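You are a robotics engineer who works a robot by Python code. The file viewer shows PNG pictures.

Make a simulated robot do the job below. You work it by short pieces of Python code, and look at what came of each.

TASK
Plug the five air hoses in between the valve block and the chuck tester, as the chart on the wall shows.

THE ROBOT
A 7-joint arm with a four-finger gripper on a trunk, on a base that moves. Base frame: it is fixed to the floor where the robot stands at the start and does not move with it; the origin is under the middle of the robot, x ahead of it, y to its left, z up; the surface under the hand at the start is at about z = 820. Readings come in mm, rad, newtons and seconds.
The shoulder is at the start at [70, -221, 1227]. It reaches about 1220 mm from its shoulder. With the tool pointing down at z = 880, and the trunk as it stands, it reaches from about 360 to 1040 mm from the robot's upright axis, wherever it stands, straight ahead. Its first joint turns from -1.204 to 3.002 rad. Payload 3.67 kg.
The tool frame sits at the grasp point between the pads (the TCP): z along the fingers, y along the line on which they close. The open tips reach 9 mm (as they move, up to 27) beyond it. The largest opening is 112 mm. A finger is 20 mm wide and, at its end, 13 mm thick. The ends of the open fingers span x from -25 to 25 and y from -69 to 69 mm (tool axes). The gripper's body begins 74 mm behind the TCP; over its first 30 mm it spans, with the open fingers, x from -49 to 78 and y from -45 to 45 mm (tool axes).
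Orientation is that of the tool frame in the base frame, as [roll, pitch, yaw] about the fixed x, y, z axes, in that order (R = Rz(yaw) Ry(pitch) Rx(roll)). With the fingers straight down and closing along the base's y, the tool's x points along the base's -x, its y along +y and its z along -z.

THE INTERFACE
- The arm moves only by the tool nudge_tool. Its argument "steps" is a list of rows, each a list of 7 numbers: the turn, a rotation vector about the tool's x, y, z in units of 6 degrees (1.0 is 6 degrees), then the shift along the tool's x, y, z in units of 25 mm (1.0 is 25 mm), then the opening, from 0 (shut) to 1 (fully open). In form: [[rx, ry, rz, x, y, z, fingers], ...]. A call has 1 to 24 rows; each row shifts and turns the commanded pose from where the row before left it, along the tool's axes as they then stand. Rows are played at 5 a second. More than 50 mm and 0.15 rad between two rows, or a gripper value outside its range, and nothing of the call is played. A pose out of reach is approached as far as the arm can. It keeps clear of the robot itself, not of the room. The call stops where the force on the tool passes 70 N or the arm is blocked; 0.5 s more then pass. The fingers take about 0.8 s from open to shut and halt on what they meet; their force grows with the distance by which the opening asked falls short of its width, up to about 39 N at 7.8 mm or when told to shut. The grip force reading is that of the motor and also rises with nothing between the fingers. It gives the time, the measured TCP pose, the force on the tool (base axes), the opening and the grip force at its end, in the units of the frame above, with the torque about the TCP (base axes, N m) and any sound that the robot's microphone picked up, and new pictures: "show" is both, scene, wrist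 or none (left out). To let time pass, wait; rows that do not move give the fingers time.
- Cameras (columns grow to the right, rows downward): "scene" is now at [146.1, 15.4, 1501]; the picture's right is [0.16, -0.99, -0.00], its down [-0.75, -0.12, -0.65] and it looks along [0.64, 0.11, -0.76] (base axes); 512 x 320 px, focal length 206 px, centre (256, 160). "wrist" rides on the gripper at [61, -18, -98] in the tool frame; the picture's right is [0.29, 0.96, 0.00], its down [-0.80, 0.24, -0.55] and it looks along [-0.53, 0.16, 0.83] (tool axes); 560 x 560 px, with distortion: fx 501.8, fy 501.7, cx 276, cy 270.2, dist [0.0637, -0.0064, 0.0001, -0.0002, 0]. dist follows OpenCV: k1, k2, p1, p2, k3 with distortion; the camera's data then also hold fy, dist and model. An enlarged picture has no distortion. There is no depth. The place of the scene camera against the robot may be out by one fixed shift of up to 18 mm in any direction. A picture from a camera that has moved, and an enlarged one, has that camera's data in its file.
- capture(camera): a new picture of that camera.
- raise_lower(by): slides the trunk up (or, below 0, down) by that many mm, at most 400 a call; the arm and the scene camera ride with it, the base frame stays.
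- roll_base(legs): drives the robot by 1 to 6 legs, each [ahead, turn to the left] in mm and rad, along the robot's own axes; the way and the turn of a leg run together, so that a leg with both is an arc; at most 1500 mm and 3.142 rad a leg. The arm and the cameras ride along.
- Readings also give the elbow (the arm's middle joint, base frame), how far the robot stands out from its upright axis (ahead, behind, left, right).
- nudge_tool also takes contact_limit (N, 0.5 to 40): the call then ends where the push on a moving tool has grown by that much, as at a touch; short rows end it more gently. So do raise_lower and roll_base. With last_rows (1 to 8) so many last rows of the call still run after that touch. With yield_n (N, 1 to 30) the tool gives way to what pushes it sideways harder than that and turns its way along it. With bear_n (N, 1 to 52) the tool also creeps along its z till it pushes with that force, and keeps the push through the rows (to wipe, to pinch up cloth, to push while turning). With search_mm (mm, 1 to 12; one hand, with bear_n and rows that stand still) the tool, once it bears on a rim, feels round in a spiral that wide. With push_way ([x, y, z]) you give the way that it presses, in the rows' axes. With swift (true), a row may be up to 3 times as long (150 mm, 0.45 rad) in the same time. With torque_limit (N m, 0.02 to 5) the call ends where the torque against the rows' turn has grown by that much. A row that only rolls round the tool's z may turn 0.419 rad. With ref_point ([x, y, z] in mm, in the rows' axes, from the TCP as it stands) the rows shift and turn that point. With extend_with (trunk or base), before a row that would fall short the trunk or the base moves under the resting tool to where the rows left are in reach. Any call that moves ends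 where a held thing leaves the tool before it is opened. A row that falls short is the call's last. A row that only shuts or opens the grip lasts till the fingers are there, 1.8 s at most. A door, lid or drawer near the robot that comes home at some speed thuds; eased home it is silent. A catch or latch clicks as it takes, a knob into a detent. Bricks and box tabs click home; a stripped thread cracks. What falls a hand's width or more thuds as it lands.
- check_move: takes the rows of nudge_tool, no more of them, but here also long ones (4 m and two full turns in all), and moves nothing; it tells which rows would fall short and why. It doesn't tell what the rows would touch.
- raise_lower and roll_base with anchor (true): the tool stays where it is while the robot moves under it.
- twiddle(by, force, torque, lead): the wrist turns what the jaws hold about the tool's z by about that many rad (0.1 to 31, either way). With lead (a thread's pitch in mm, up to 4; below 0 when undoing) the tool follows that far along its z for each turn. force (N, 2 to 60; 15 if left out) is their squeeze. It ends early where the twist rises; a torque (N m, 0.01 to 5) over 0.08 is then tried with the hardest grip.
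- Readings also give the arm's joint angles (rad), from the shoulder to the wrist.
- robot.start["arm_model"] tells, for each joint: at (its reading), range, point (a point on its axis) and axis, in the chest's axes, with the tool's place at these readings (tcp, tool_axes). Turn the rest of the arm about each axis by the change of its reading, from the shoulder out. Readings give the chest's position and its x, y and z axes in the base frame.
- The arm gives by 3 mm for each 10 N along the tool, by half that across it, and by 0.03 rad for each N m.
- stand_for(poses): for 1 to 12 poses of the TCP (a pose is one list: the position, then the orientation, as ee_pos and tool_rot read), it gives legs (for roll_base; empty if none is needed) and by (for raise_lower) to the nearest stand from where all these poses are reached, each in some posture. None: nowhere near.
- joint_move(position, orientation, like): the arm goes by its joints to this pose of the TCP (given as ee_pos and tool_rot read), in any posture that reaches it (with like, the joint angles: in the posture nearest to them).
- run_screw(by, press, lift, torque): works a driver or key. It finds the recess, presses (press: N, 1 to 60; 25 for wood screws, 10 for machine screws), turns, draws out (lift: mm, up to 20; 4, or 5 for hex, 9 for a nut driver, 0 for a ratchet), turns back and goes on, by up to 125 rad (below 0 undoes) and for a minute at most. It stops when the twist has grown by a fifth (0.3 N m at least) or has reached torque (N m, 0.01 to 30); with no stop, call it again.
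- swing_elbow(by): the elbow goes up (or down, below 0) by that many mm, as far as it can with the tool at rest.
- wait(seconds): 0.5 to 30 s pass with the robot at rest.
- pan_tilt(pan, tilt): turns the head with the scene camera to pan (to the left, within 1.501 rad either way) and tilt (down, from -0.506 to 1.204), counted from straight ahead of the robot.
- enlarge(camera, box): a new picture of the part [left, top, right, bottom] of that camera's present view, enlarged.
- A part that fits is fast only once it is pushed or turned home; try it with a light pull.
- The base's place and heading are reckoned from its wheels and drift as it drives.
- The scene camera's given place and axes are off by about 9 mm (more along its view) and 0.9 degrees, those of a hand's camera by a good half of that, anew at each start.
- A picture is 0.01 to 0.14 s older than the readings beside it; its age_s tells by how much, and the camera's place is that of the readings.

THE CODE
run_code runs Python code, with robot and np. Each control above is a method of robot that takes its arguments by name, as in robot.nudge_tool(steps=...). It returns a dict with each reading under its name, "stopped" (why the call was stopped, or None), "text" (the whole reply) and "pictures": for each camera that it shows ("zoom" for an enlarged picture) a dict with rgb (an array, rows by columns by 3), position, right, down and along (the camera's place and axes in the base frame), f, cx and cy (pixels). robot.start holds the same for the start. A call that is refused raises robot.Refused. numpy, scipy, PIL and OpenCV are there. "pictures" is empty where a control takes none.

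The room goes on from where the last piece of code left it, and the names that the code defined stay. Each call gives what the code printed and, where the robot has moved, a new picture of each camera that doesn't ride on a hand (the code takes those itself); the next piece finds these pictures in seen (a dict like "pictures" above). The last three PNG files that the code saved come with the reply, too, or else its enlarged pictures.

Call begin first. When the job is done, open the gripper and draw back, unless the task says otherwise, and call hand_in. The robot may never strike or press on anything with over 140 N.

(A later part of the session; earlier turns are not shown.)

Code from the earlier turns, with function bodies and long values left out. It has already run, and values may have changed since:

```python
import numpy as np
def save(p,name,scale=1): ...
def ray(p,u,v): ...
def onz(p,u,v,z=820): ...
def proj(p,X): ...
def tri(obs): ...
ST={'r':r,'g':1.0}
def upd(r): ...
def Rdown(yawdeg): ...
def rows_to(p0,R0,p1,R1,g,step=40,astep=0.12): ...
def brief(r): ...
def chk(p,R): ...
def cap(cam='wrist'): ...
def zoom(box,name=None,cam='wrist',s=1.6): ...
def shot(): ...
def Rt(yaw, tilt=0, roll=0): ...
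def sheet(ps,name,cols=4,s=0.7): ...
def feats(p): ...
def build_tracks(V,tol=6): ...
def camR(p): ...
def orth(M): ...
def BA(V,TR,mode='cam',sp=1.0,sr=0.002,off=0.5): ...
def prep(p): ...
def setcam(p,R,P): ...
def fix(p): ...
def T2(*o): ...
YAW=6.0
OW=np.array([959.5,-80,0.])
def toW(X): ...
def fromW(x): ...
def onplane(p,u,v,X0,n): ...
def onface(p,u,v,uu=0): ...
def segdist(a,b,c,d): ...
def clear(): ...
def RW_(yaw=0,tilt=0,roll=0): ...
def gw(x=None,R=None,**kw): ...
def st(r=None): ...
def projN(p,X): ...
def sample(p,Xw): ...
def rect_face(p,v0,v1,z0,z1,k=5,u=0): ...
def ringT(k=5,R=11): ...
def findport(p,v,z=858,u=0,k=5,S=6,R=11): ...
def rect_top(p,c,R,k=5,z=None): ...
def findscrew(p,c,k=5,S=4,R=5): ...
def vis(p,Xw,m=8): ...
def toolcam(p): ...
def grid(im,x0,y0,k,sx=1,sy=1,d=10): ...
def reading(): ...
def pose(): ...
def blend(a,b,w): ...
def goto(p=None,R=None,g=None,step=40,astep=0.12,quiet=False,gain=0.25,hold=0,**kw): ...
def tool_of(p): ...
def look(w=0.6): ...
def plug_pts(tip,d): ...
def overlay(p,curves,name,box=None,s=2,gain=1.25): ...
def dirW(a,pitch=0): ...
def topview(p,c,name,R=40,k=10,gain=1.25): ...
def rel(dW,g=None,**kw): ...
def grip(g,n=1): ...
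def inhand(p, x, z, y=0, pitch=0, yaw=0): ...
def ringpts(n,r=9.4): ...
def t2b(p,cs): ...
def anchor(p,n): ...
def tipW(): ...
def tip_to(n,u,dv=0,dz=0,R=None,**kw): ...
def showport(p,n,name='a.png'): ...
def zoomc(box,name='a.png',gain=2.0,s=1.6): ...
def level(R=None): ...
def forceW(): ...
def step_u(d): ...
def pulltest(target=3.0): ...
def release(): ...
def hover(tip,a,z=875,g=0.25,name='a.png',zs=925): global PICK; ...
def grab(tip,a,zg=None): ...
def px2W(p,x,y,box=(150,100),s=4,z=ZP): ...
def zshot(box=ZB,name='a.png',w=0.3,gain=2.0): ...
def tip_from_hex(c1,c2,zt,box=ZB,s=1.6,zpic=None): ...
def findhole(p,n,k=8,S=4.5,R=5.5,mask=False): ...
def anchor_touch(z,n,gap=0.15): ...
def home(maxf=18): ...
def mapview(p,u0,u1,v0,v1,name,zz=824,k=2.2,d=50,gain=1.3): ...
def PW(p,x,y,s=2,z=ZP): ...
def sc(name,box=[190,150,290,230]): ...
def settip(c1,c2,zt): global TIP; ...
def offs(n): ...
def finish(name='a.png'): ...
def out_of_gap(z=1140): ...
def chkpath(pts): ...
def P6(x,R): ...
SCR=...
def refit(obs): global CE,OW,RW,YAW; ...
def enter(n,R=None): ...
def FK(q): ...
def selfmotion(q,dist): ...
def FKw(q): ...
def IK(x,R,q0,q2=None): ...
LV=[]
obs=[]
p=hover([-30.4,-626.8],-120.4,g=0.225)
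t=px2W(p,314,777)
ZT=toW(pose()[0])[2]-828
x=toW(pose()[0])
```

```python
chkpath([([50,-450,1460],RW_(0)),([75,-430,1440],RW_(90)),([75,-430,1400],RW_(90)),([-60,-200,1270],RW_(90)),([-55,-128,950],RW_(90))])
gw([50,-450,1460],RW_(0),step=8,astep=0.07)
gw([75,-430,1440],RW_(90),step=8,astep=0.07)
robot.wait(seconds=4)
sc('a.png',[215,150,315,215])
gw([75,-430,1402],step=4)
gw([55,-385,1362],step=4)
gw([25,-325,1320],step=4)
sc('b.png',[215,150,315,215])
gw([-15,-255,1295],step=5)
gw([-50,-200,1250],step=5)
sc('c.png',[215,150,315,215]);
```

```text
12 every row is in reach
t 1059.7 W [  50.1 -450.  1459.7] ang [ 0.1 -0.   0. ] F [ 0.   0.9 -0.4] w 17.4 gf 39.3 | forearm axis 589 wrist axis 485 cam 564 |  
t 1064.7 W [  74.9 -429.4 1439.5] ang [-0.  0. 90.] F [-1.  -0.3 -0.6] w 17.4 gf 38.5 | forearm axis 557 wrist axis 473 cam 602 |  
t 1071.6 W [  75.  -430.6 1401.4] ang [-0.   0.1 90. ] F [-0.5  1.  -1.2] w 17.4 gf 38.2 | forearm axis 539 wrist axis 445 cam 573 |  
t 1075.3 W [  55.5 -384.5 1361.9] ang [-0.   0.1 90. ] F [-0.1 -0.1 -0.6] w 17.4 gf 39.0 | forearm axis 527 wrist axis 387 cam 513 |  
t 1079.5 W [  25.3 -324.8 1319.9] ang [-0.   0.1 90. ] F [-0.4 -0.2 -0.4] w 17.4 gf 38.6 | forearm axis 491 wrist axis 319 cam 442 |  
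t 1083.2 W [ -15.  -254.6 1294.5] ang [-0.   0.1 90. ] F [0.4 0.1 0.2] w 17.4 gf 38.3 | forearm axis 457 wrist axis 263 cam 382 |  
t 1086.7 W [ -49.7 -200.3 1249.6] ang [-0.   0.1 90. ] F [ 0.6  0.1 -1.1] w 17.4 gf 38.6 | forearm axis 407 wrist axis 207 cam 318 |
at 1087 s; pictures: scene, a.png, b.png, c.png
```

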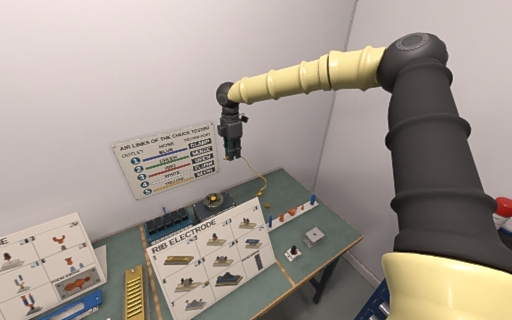

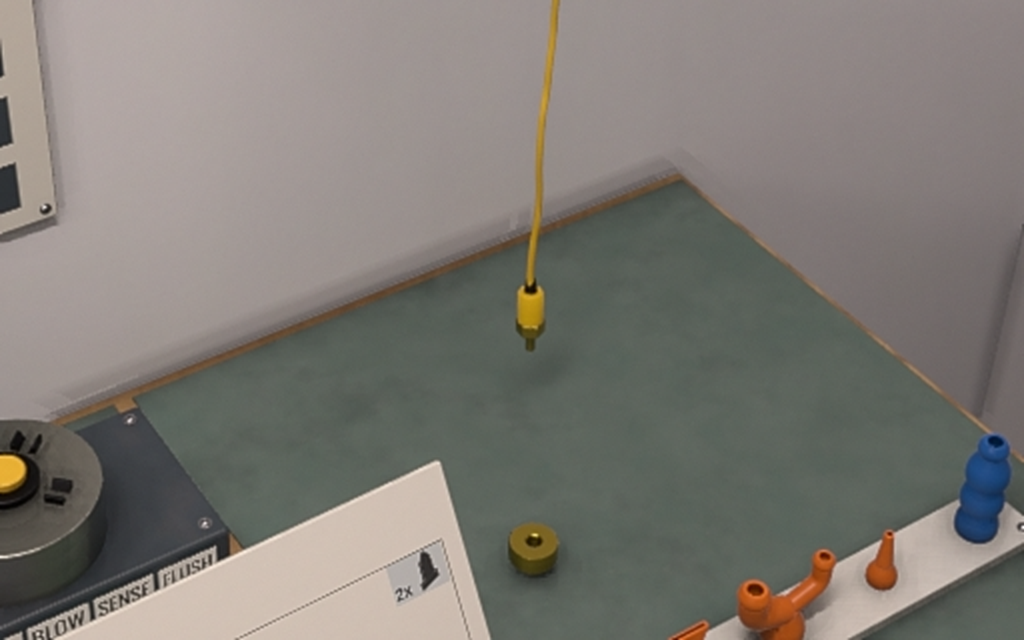

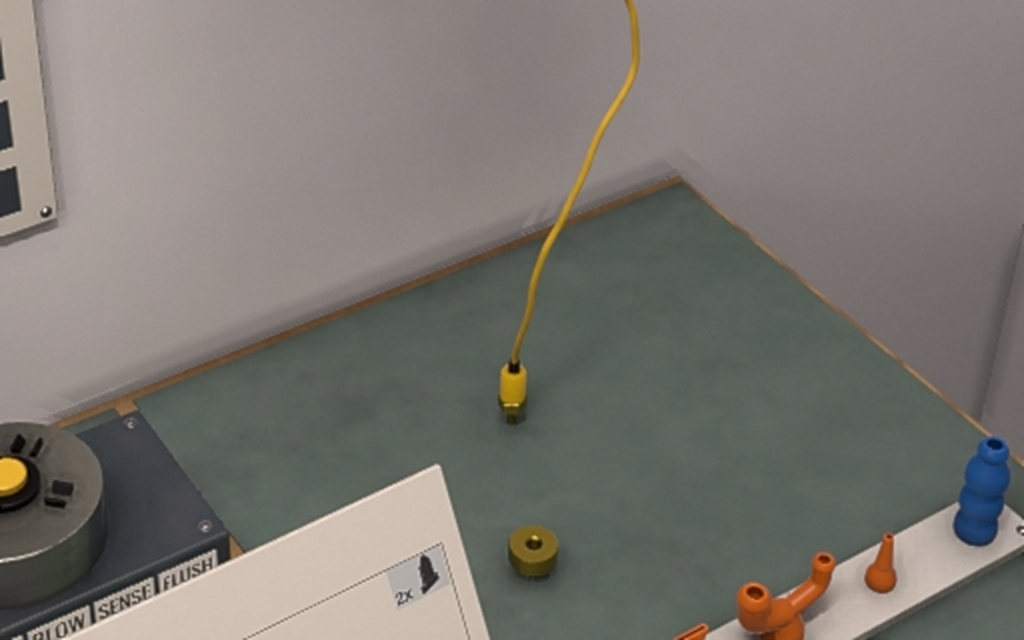

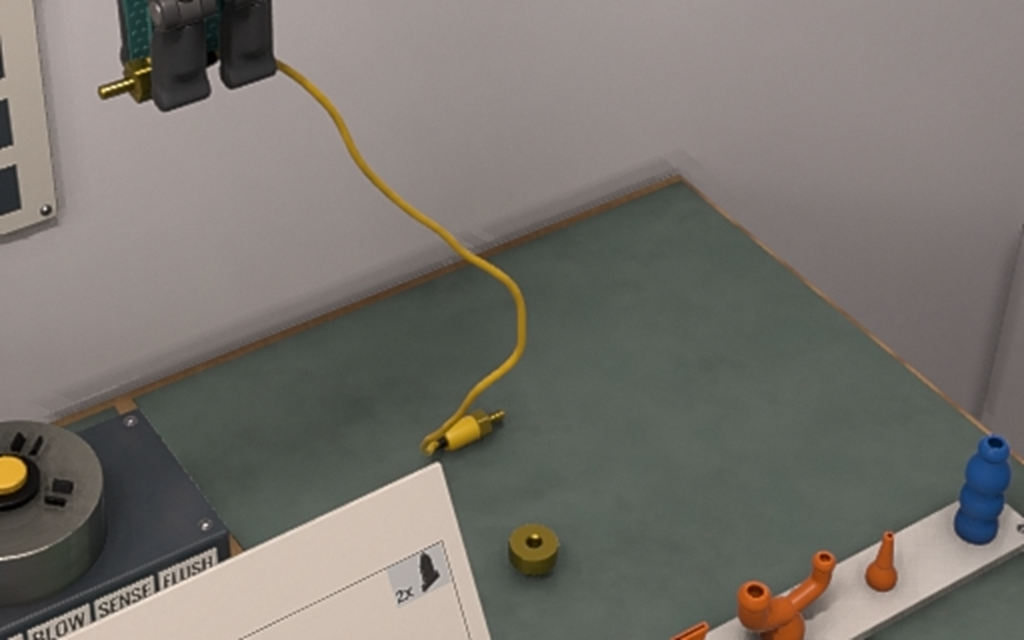

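```python
st()
print(ZT)
p=look(); save(p,'w.png',1.6)
```

```text
t 1086.7 W [ -49.7 -200.3 1249.6] ang [-0.   0.1 90. ] F [ 0.6  0.1 -1.1] w 17.4 gf 38.6 | forearm axis 407 wrist axis 207 cam 318 |  
21.512048949765926
at 1088 s; pictures: scene, w.png
```

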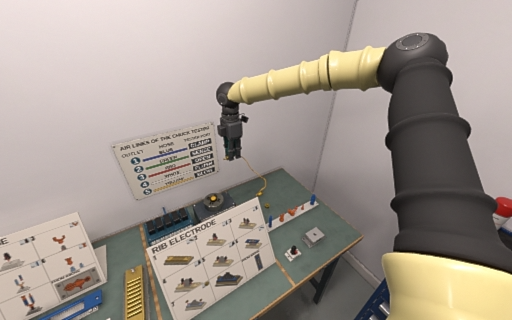

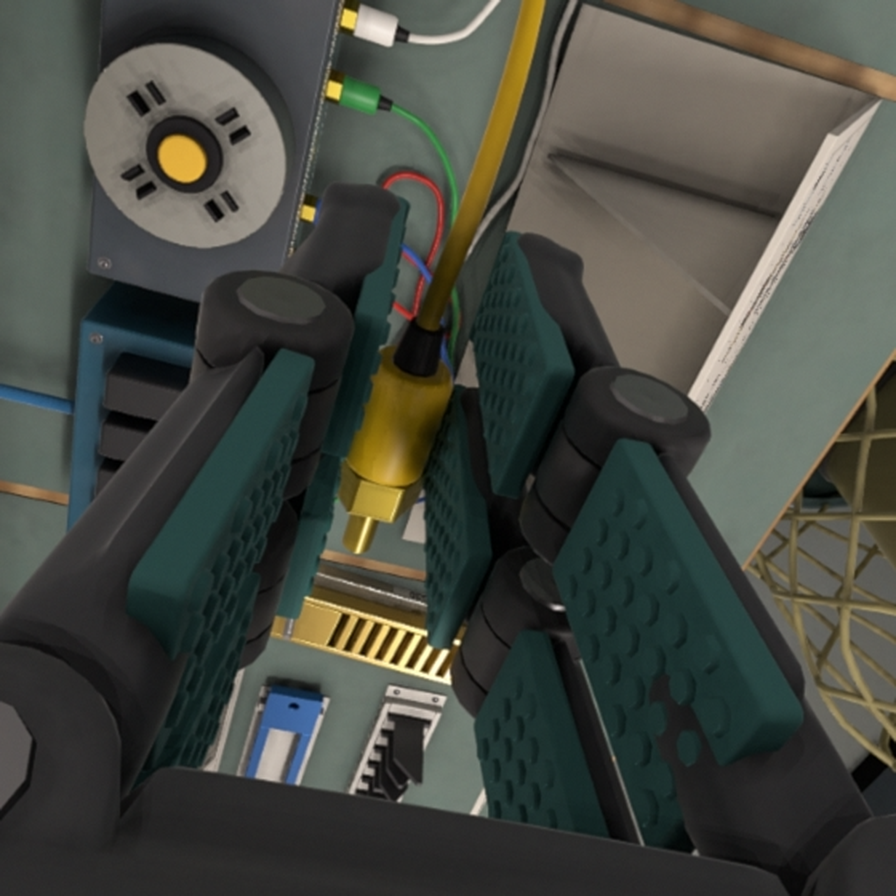

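```python
gw([-60,-128,1200],step=8)
gw([-60,-128,1130],step=8)
sc('a.png',[190,130,320,240])
p=look(); save(p,'w.png',1.6)
```

```text
t 1091.3 W [ -59.7 -127.9 1199.5] ang [-0.   0.1 90. ] F [ 1.1  0.8 -1.1] w 17.4 gf 38.7 | forearm axis 357 wrist axis 163 cam 268 |  
t 1093.6 W [ -59.6 -128.2 1129.6] ang [-0.   0.1 90. ] F [ 0.3  0.1 -0.7] w 17.4 gf 38.8 | forearm axis 292 wrist axis 123 cam 210 |
at 1095 s; pictures: scene, a.png, w.png
```

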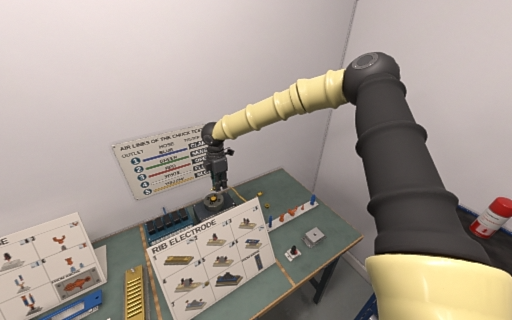

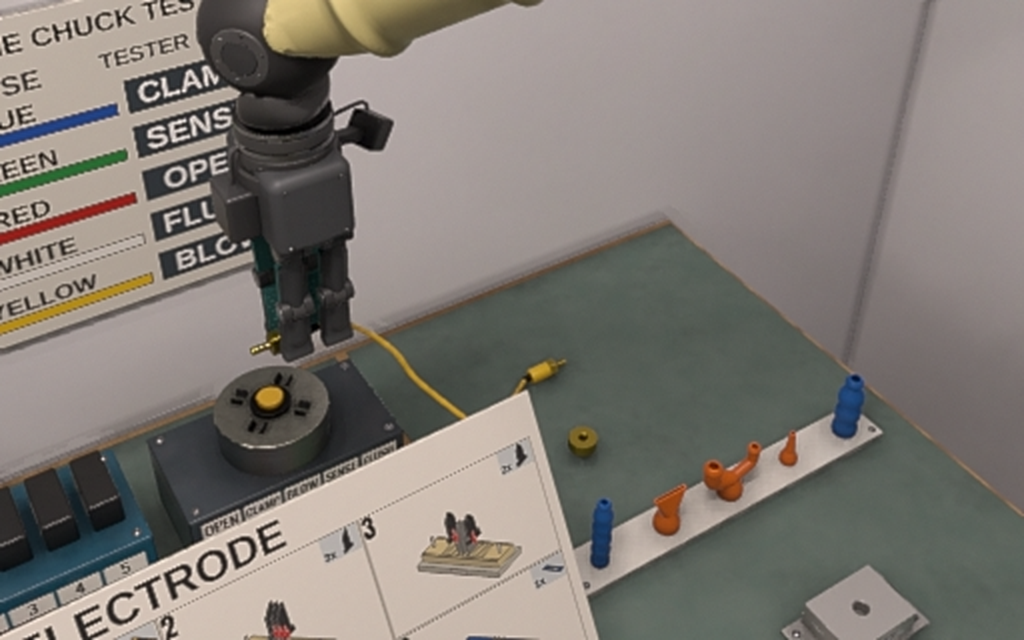

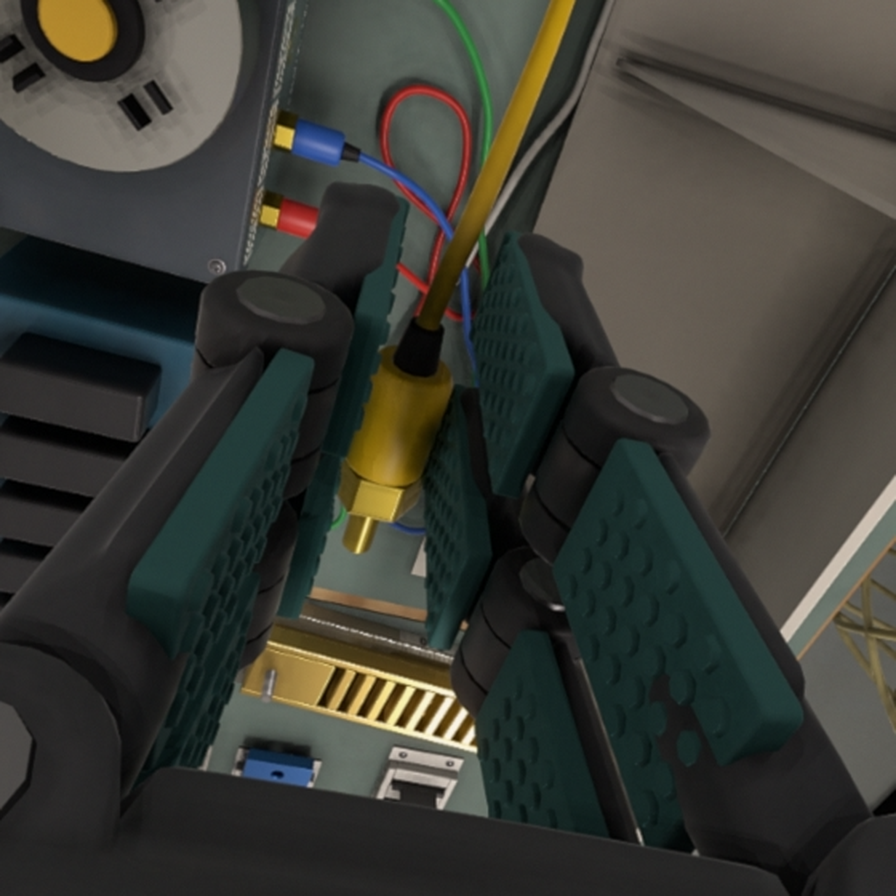

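```python
gw([-56,-128,1040],step=8)
sc('b.png',[190,130,320,240])
gw([-56,-128,950],step=8)
gw([-50,-127.7,935],RW_(0),step=7,astep=0.08)
sc('a.png',[190,130,320,240])
p=look(); save(p,'w.png',1.6)
```

```text
t 1097.3 W [ -56.1 -127.2 1040.1] ang [-0.   0.1 90. ] F [0.5 0.3 0.1] w 17.4 gf 39.2 | forearm axis 214 wrist axis 117 cam 154 |  
t 1100.0 W [ -56.1 -127.6  949.7] ang [-0.   0.1 90. ] F [-0.3 -0.6 -1.3] w 17.4 gf 38.8 | forearm axis 146 wrist axis 117 cam 137 |  
t 1104.4 W [ -50.1 -127.4  934.8] ang [ 0.   0.1 -0. ] F [0.1 1.2 0. ] w 17.4 gf 38.5 | forearm axis 142 wrist axis 123 cam 60 |
at 1106 s; pictures: scene, b.png, a.png, w.png
```

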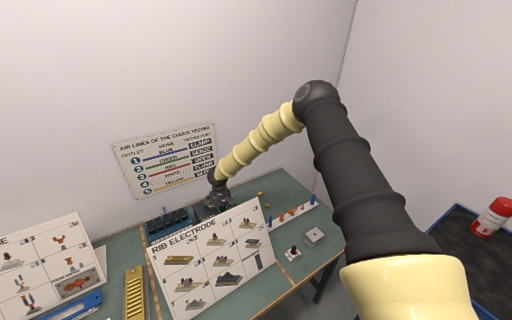

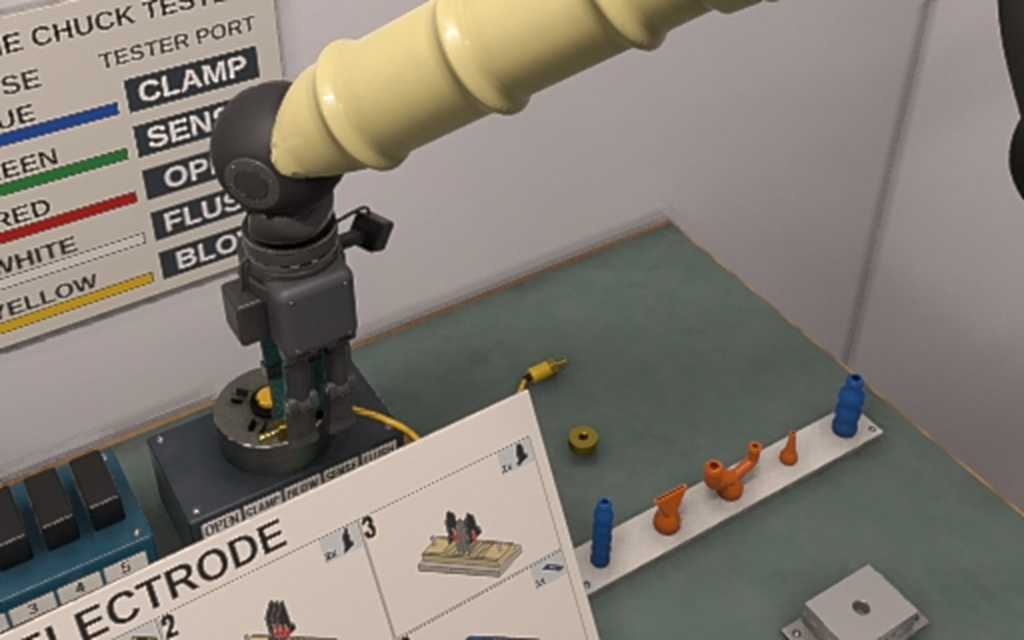

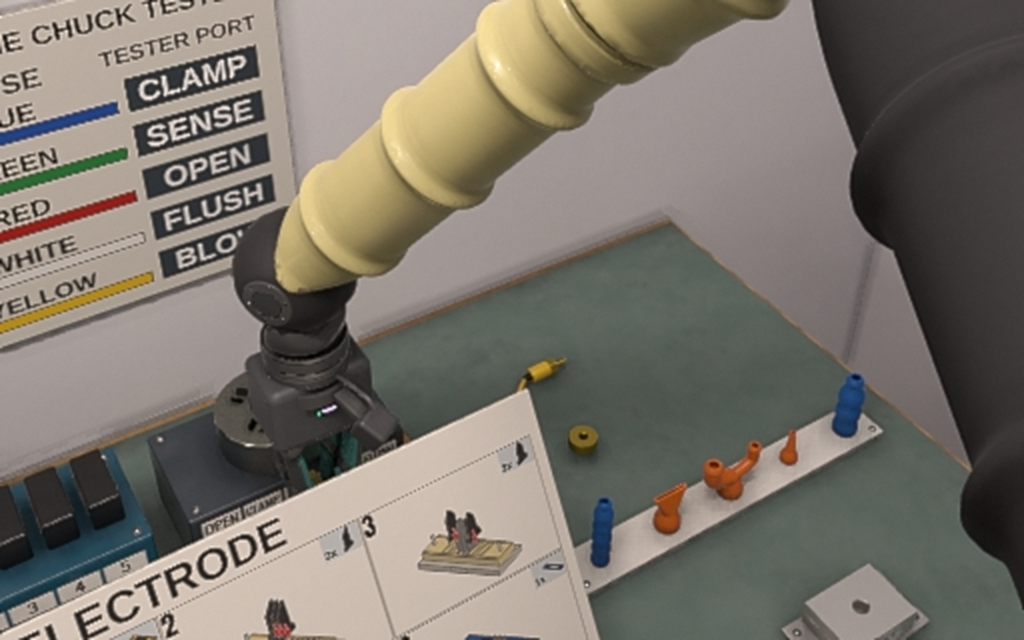

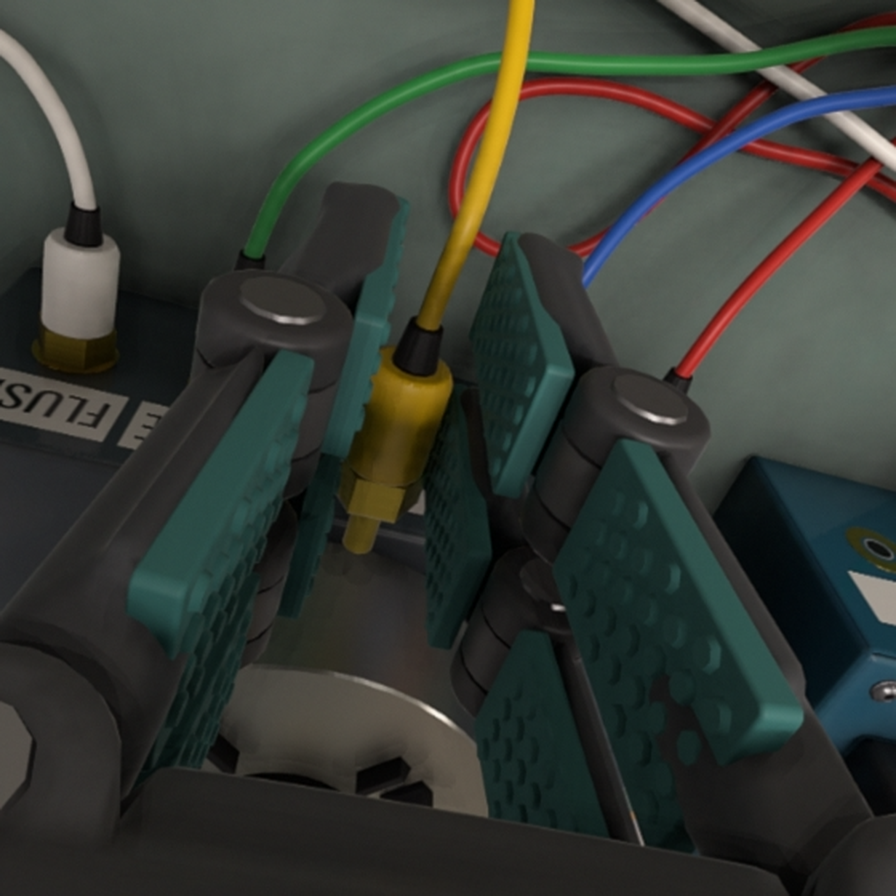

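```python
gw([-55,-127.7,905],RW_(0),step=7)
p,z=zshot(w=0.5,gain=1.5,name='c.png');save(p,'w.png',1.6)
```

```text
t 1107.1 W [ -54.9 -127.6  905.6] ang [-0. -0. -0.] F [ 0.2  0.1 -0.1] w 17.4 gf 39.1 | forearm axis 121 wrist axis 118 cam 76 |  
at 1108 s; pictures: scene, c.png, w.png
```

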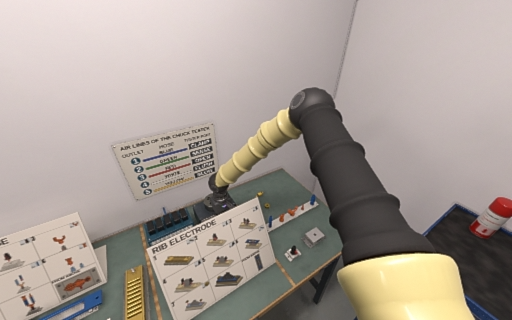

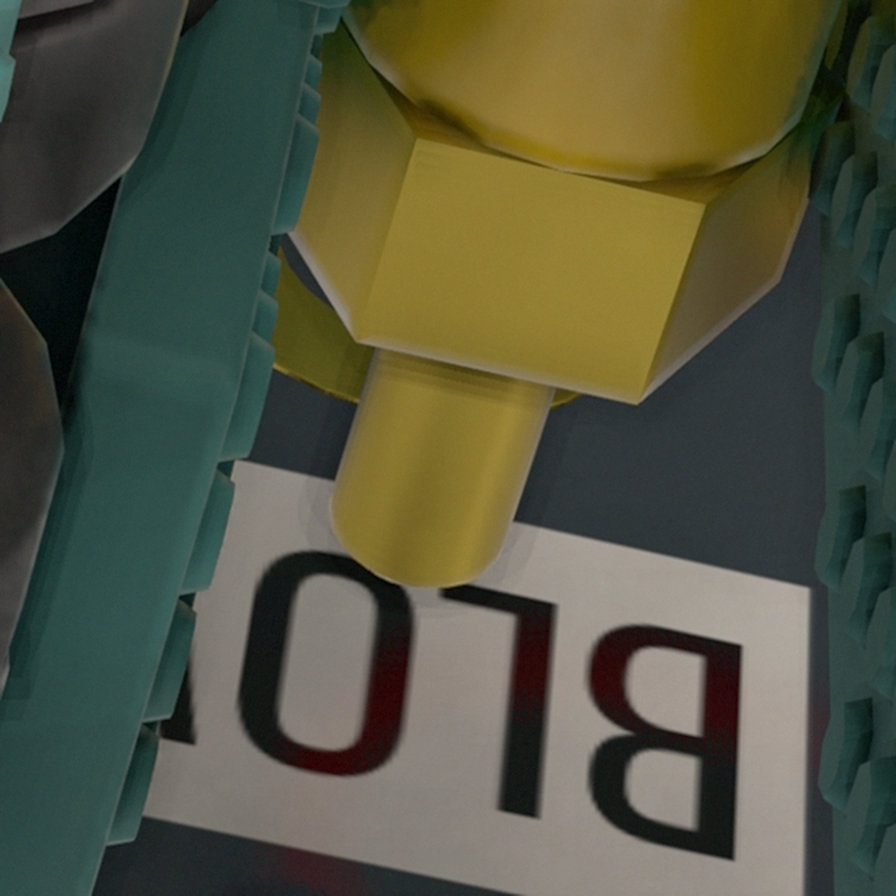

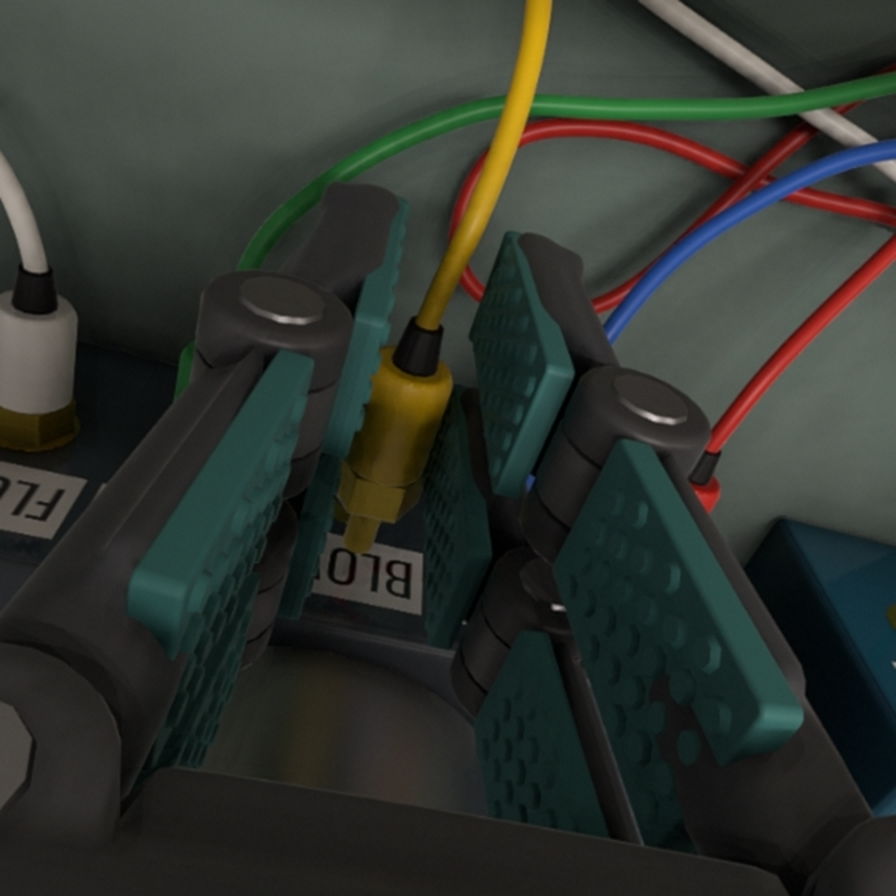

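```python
settip((357,342),(638,404),ZT)
ok=enter('BLOW'); print(ok)
p=look(); save(p,'w.png',1.6)
```

```text
TIP [-43.098   0.247  21.512]
t 1109.9 W [ -52.1 -127.9  881.3] ang [0. 0. 0.] F [0.1 0.6 0.5] w 17.4 gf 39.0 | forearm axis 110 wrist axis 121 cam 98 |  
   tip [-8.  0. -0.]
hole offset [ 0.   0.  -0.5] score 0.94
t 1111.8 W [ -47.6 -127.9  881.7] ang [0. 0. 0.] F [ 0.4 -0.2  0.7] w 17.4 gf 39.3 | forearm axis 113 wrist axis 125 cam 100 |  
   tip [-3.5  0.   0.4]
hole offset [0.   0.   1.75] score 0.92
  before [-3.853 -0.088 -1.803]
t 1116.6 W [ -36.1 -127.9  881.7] ang [-0. -0. -0.] F [-5.3  2.8 -1.6] w 17.4 gf 38.4 | forearm axis 121 wrist axis 137 cam 107 |  
   tip [8.  0.  0.4]
True
at 1119 s; pictures: scene, b.png, w.png
```

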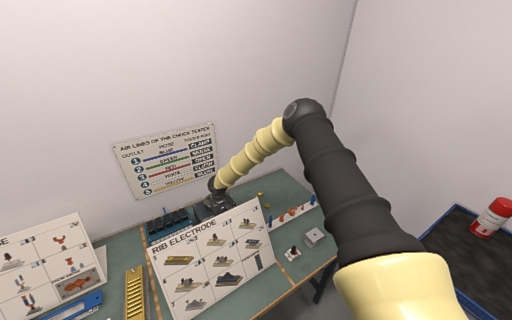

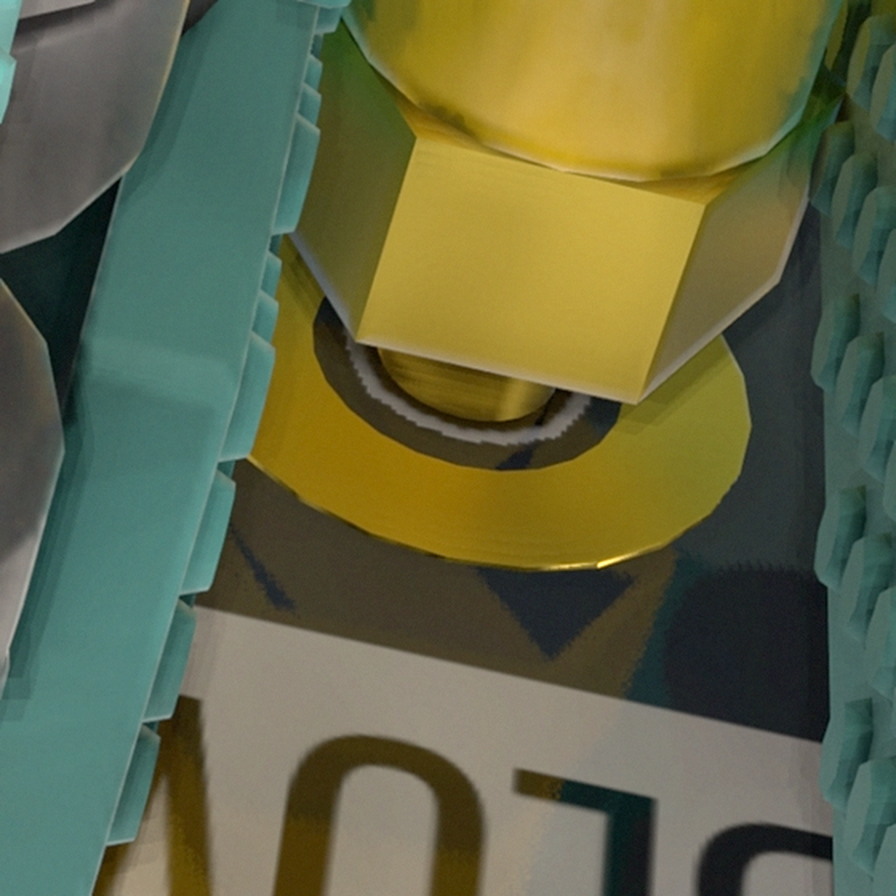

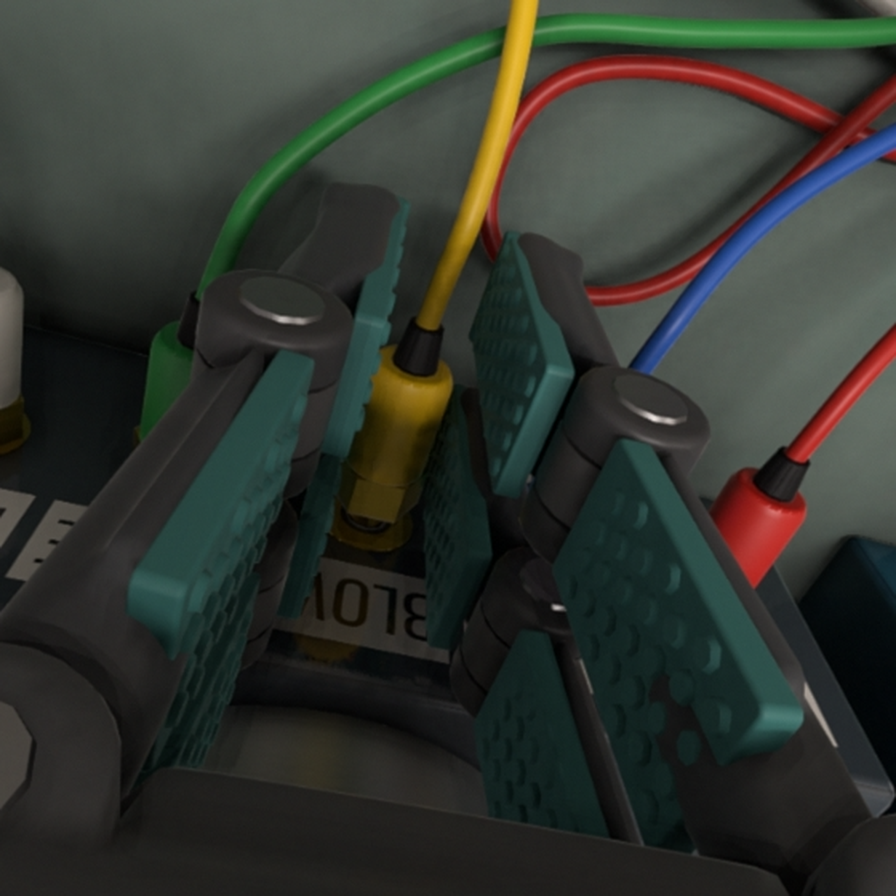

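```python
print(finish())
p=look(); save(p,'w.png',1.6)
```

```text
t 1121.5 W [ -32.5 -127.5  881. ] ang [0.  0.3 0.2] F [-11.1   2.5   0.1] w 17.4 gf 38.5 | forearm axis 123 wrist axis 142 cam 110 |  
  depth 11.4 [-11.7   2.1  -0.6] False
  >> heard: snap
t 1124.1 W [ -29.8 -127.5  880.8] ang [-0.   0.3  0.1] F [-10.8  -1.2  -0.2] w 17.4 gf 39.1 | forearm axis 125 wrist axis 144 cam 112 |  
  depth 14.1 [-9.6 -0.5 -0.3] True
t 1126.0 W [ -29.4 -127.9  880.7] ang [-0.1  0.4  0. ] F [-14.4   0.1  -0.2] w 17.4 gf 38.9 | forearm axis 125 wrist axis 145 cam 112 |  
  depth 14.6 [-14.4   0.4  -0.2] True
  back -2.0 F [-8.1  0.  -1.5]
  back -4.0 F [-2.2 -0.  -4.1]
  back -5.1 F [-2.5 -0.2 -4.3]
  back -6.3 F [ 1.2 -0.5 -4.8]
  back -6.8 F [ 4.1 -1.3 -4.6]
snap True holds True
t 1134.0 W [ -31.1 -128.3  880.3] ang [-0.1  0.1 -0.1] F [-0.4 -1.1  0.8] w 24.1 gf 0.1 | forearm axis 123 wrist axis 142 cam 111 |  
t 1135.5 W [ -32.  -127.9  906.5] ang [-0.1  0.2 -0. ] F [-0.3  0.6 -0.7] w 24.1 gf 0.0 | forearm axis 138 wrist axis 142 cam 91 |  
True
at 1137 s; pictures: scene, a.png, w.png
```

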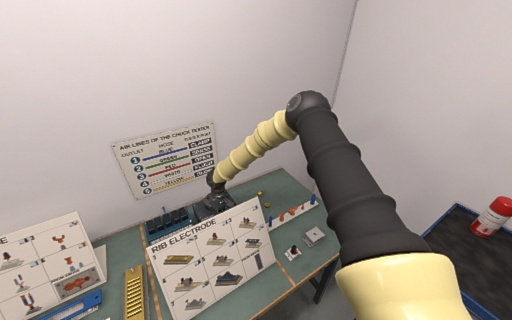

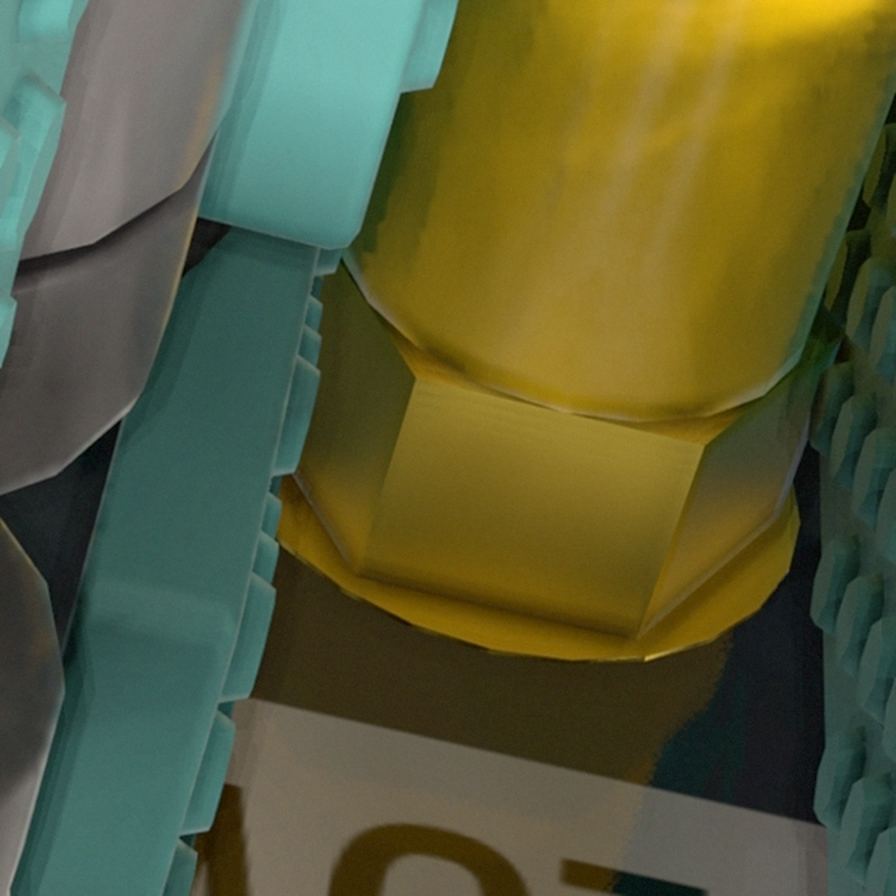

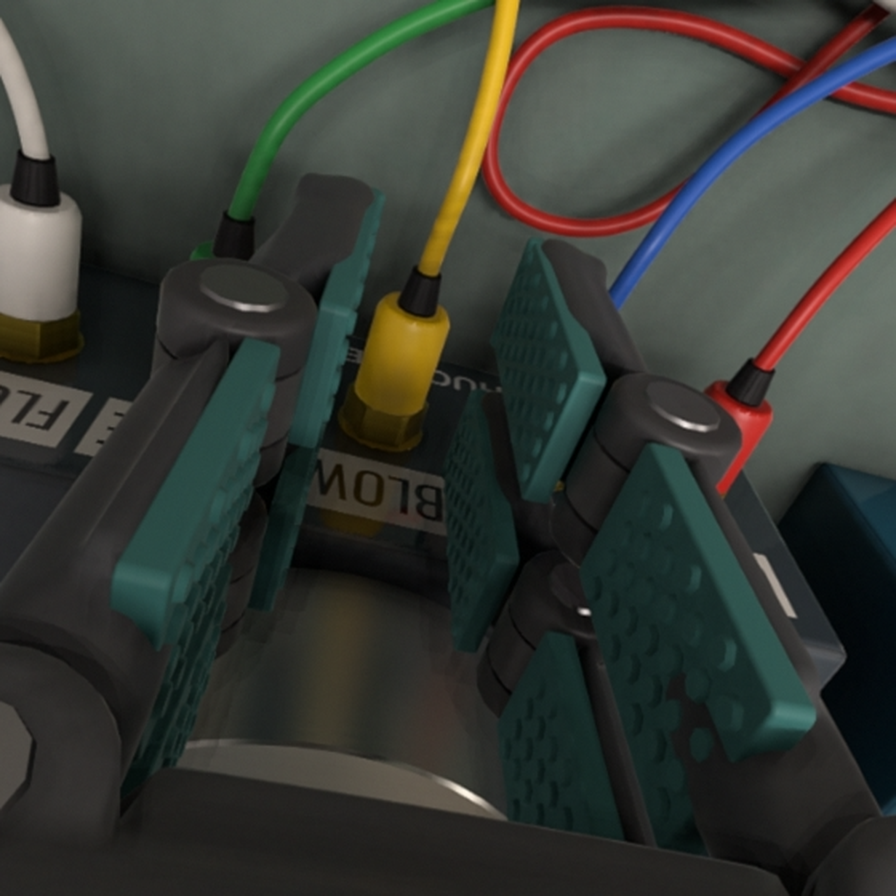

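```python
out_of_gap()
gw([-20,-300,1140],RW_(-90,0),step=25)
p=look(0.5); save(p,'w.png',1.6)
mapview(p,-200,150,-560,-100,'a.png')
```

```text
t 1137.8 W [ -36.6 -127.7  999.1] ang [-0. -0. -0.] F [ 0.2 -1.   0.3] w 24.1 gf 0.2 | forearm axis 194 wrist axis 136 cam 71 |  
t 1139.2 W [ -36.  -128.1 1139.6] ang [ 0.  0. -0.] F [-0.3  1.   0.7] w 111.6 gf 0.2 | forearm axis 310 wrist axis 149 cam 184 |  
t 1142.8 W [ -20.5 -299.9 1140.4] ang [  0.    0.1 -90. ] F [-0.4 -0.3 -0.8] w 111.6 gf 0.2 | forearm axis 322 wrist axis 171 cam 216 |
at 1144 s; pictures: scene, w.png, a.png
```

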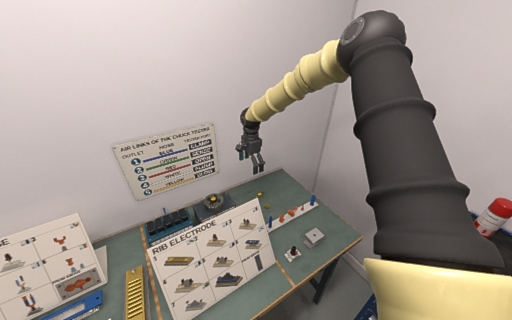

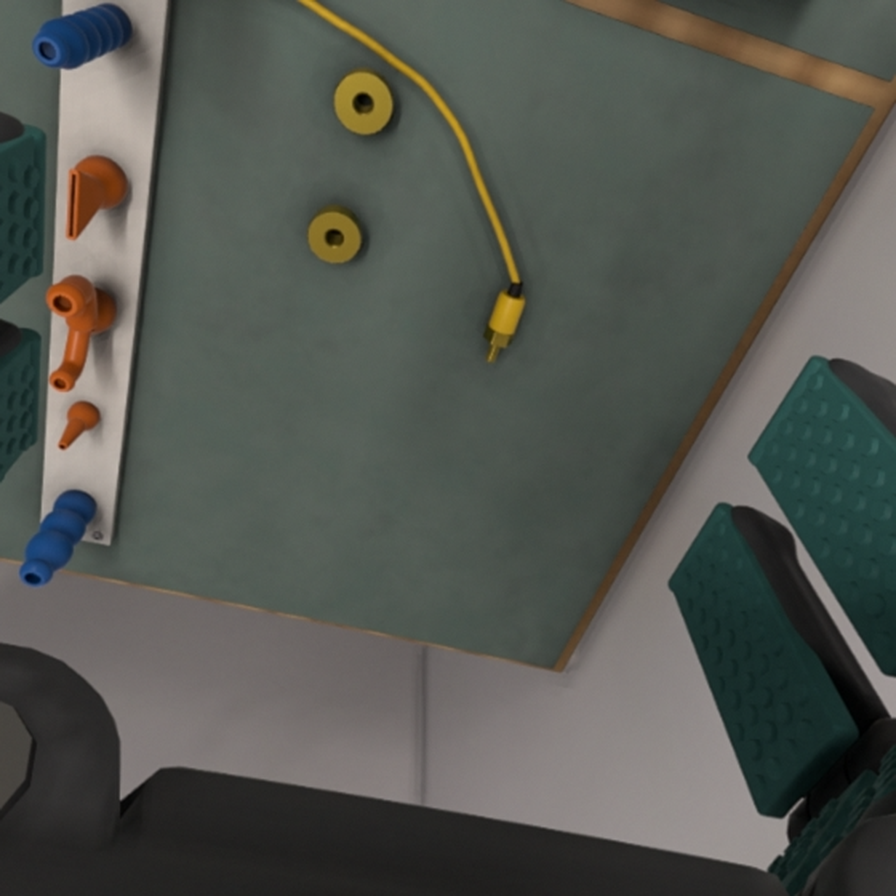

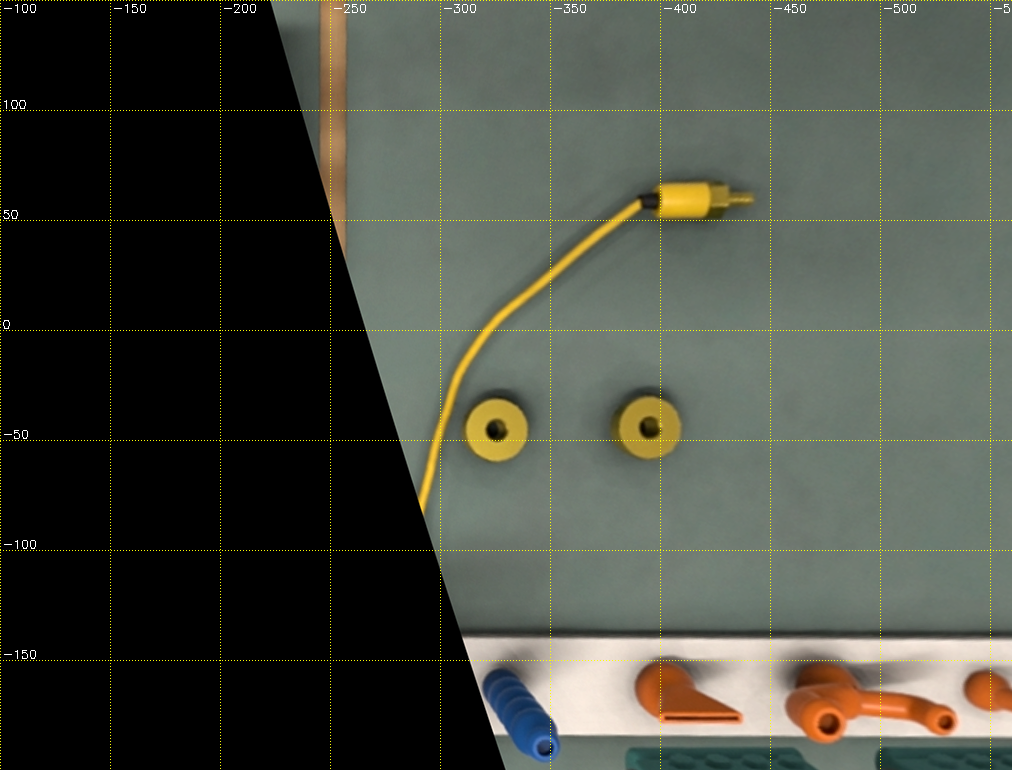

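```python
gw([-60,-110,1180],RW_(-90,0),step=25)
p=look(0.5); save(p,'w.png',1.6)
mapview(p,-200,150,-460,0,'a.png',zz=835)
```

```text
t 1146.0 W [ -59.7 -109.8 1179.4] ang [  0.1   0.  -90. ] F [ 0.4  0.6 -0.2] w 111.6 gf 0.0 | forearm axis 338 wrist axis 150 cam 232 |
at 1147 s; pictures: scene, w.png, a.png
```

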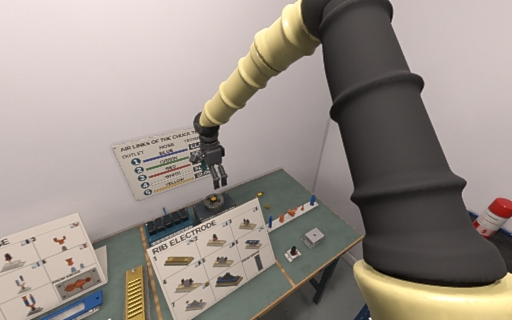

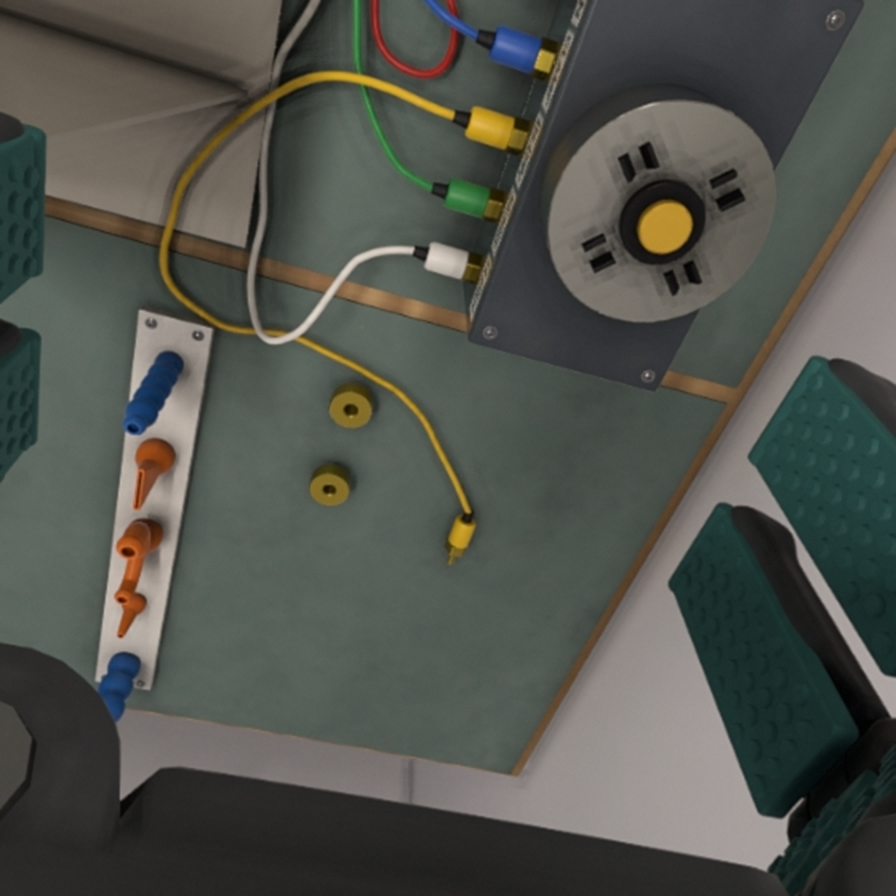

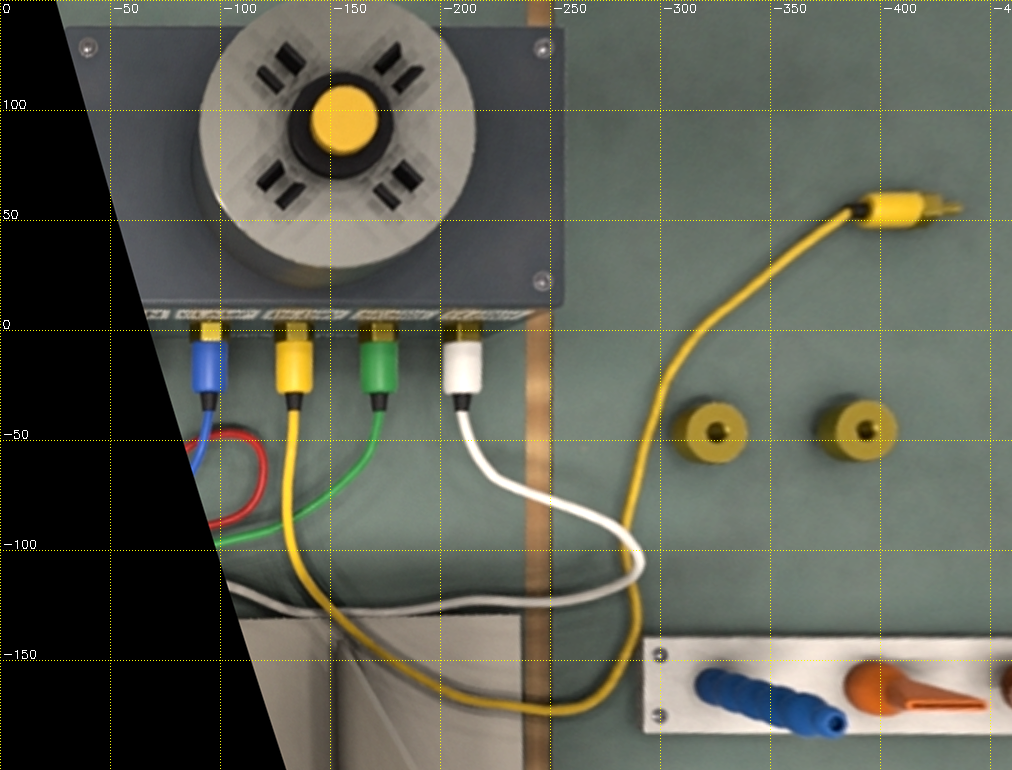

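```python
a=-89
c=np.array([59.5,-441,828])-43.3*dirW(a)
gw([c[0],c[1],1100],RW_(a),g=0.25,step=25)
p=hover((59.5,-441),a)
save(p,'w.png',1.6)
```

```text
t 1150.1 W [  58.3 -398.4 1100.3] ang [ -0.    0.  -89.1] F [ 1.2 -0.1 -0.6] w 27.7 gf 0.1 | forearm axis 351 wrist axis 278 cam 260 |  
t 1152.3 W [  58.8 -398.   925.7] ang [ -0.  -0. -89.] F [-1.   0.2  1.5] w 27.7 gf 0.1 | forearm axis 232 wrist axis 277 cam 227 |  
t 1154.8 W [  58.5 -397.8  874.9] ang [ -0.  -0. -89.] F [ 0.1 -0.   0.2] w 27.7 gf 0.2 | forearm axis 198 wrist axis 277 cam 241 |  
t 1155.8 W [  58.2 -398.   874.8] ang [ -0.   -0.1 -89. ] F [-1.   0.6 -0.6] w 27.7 gf 0.1 | forearm axis 198 wrist axis 277 cam 241 |
at 1156 s; pictures: scene, a.png, w.png
```

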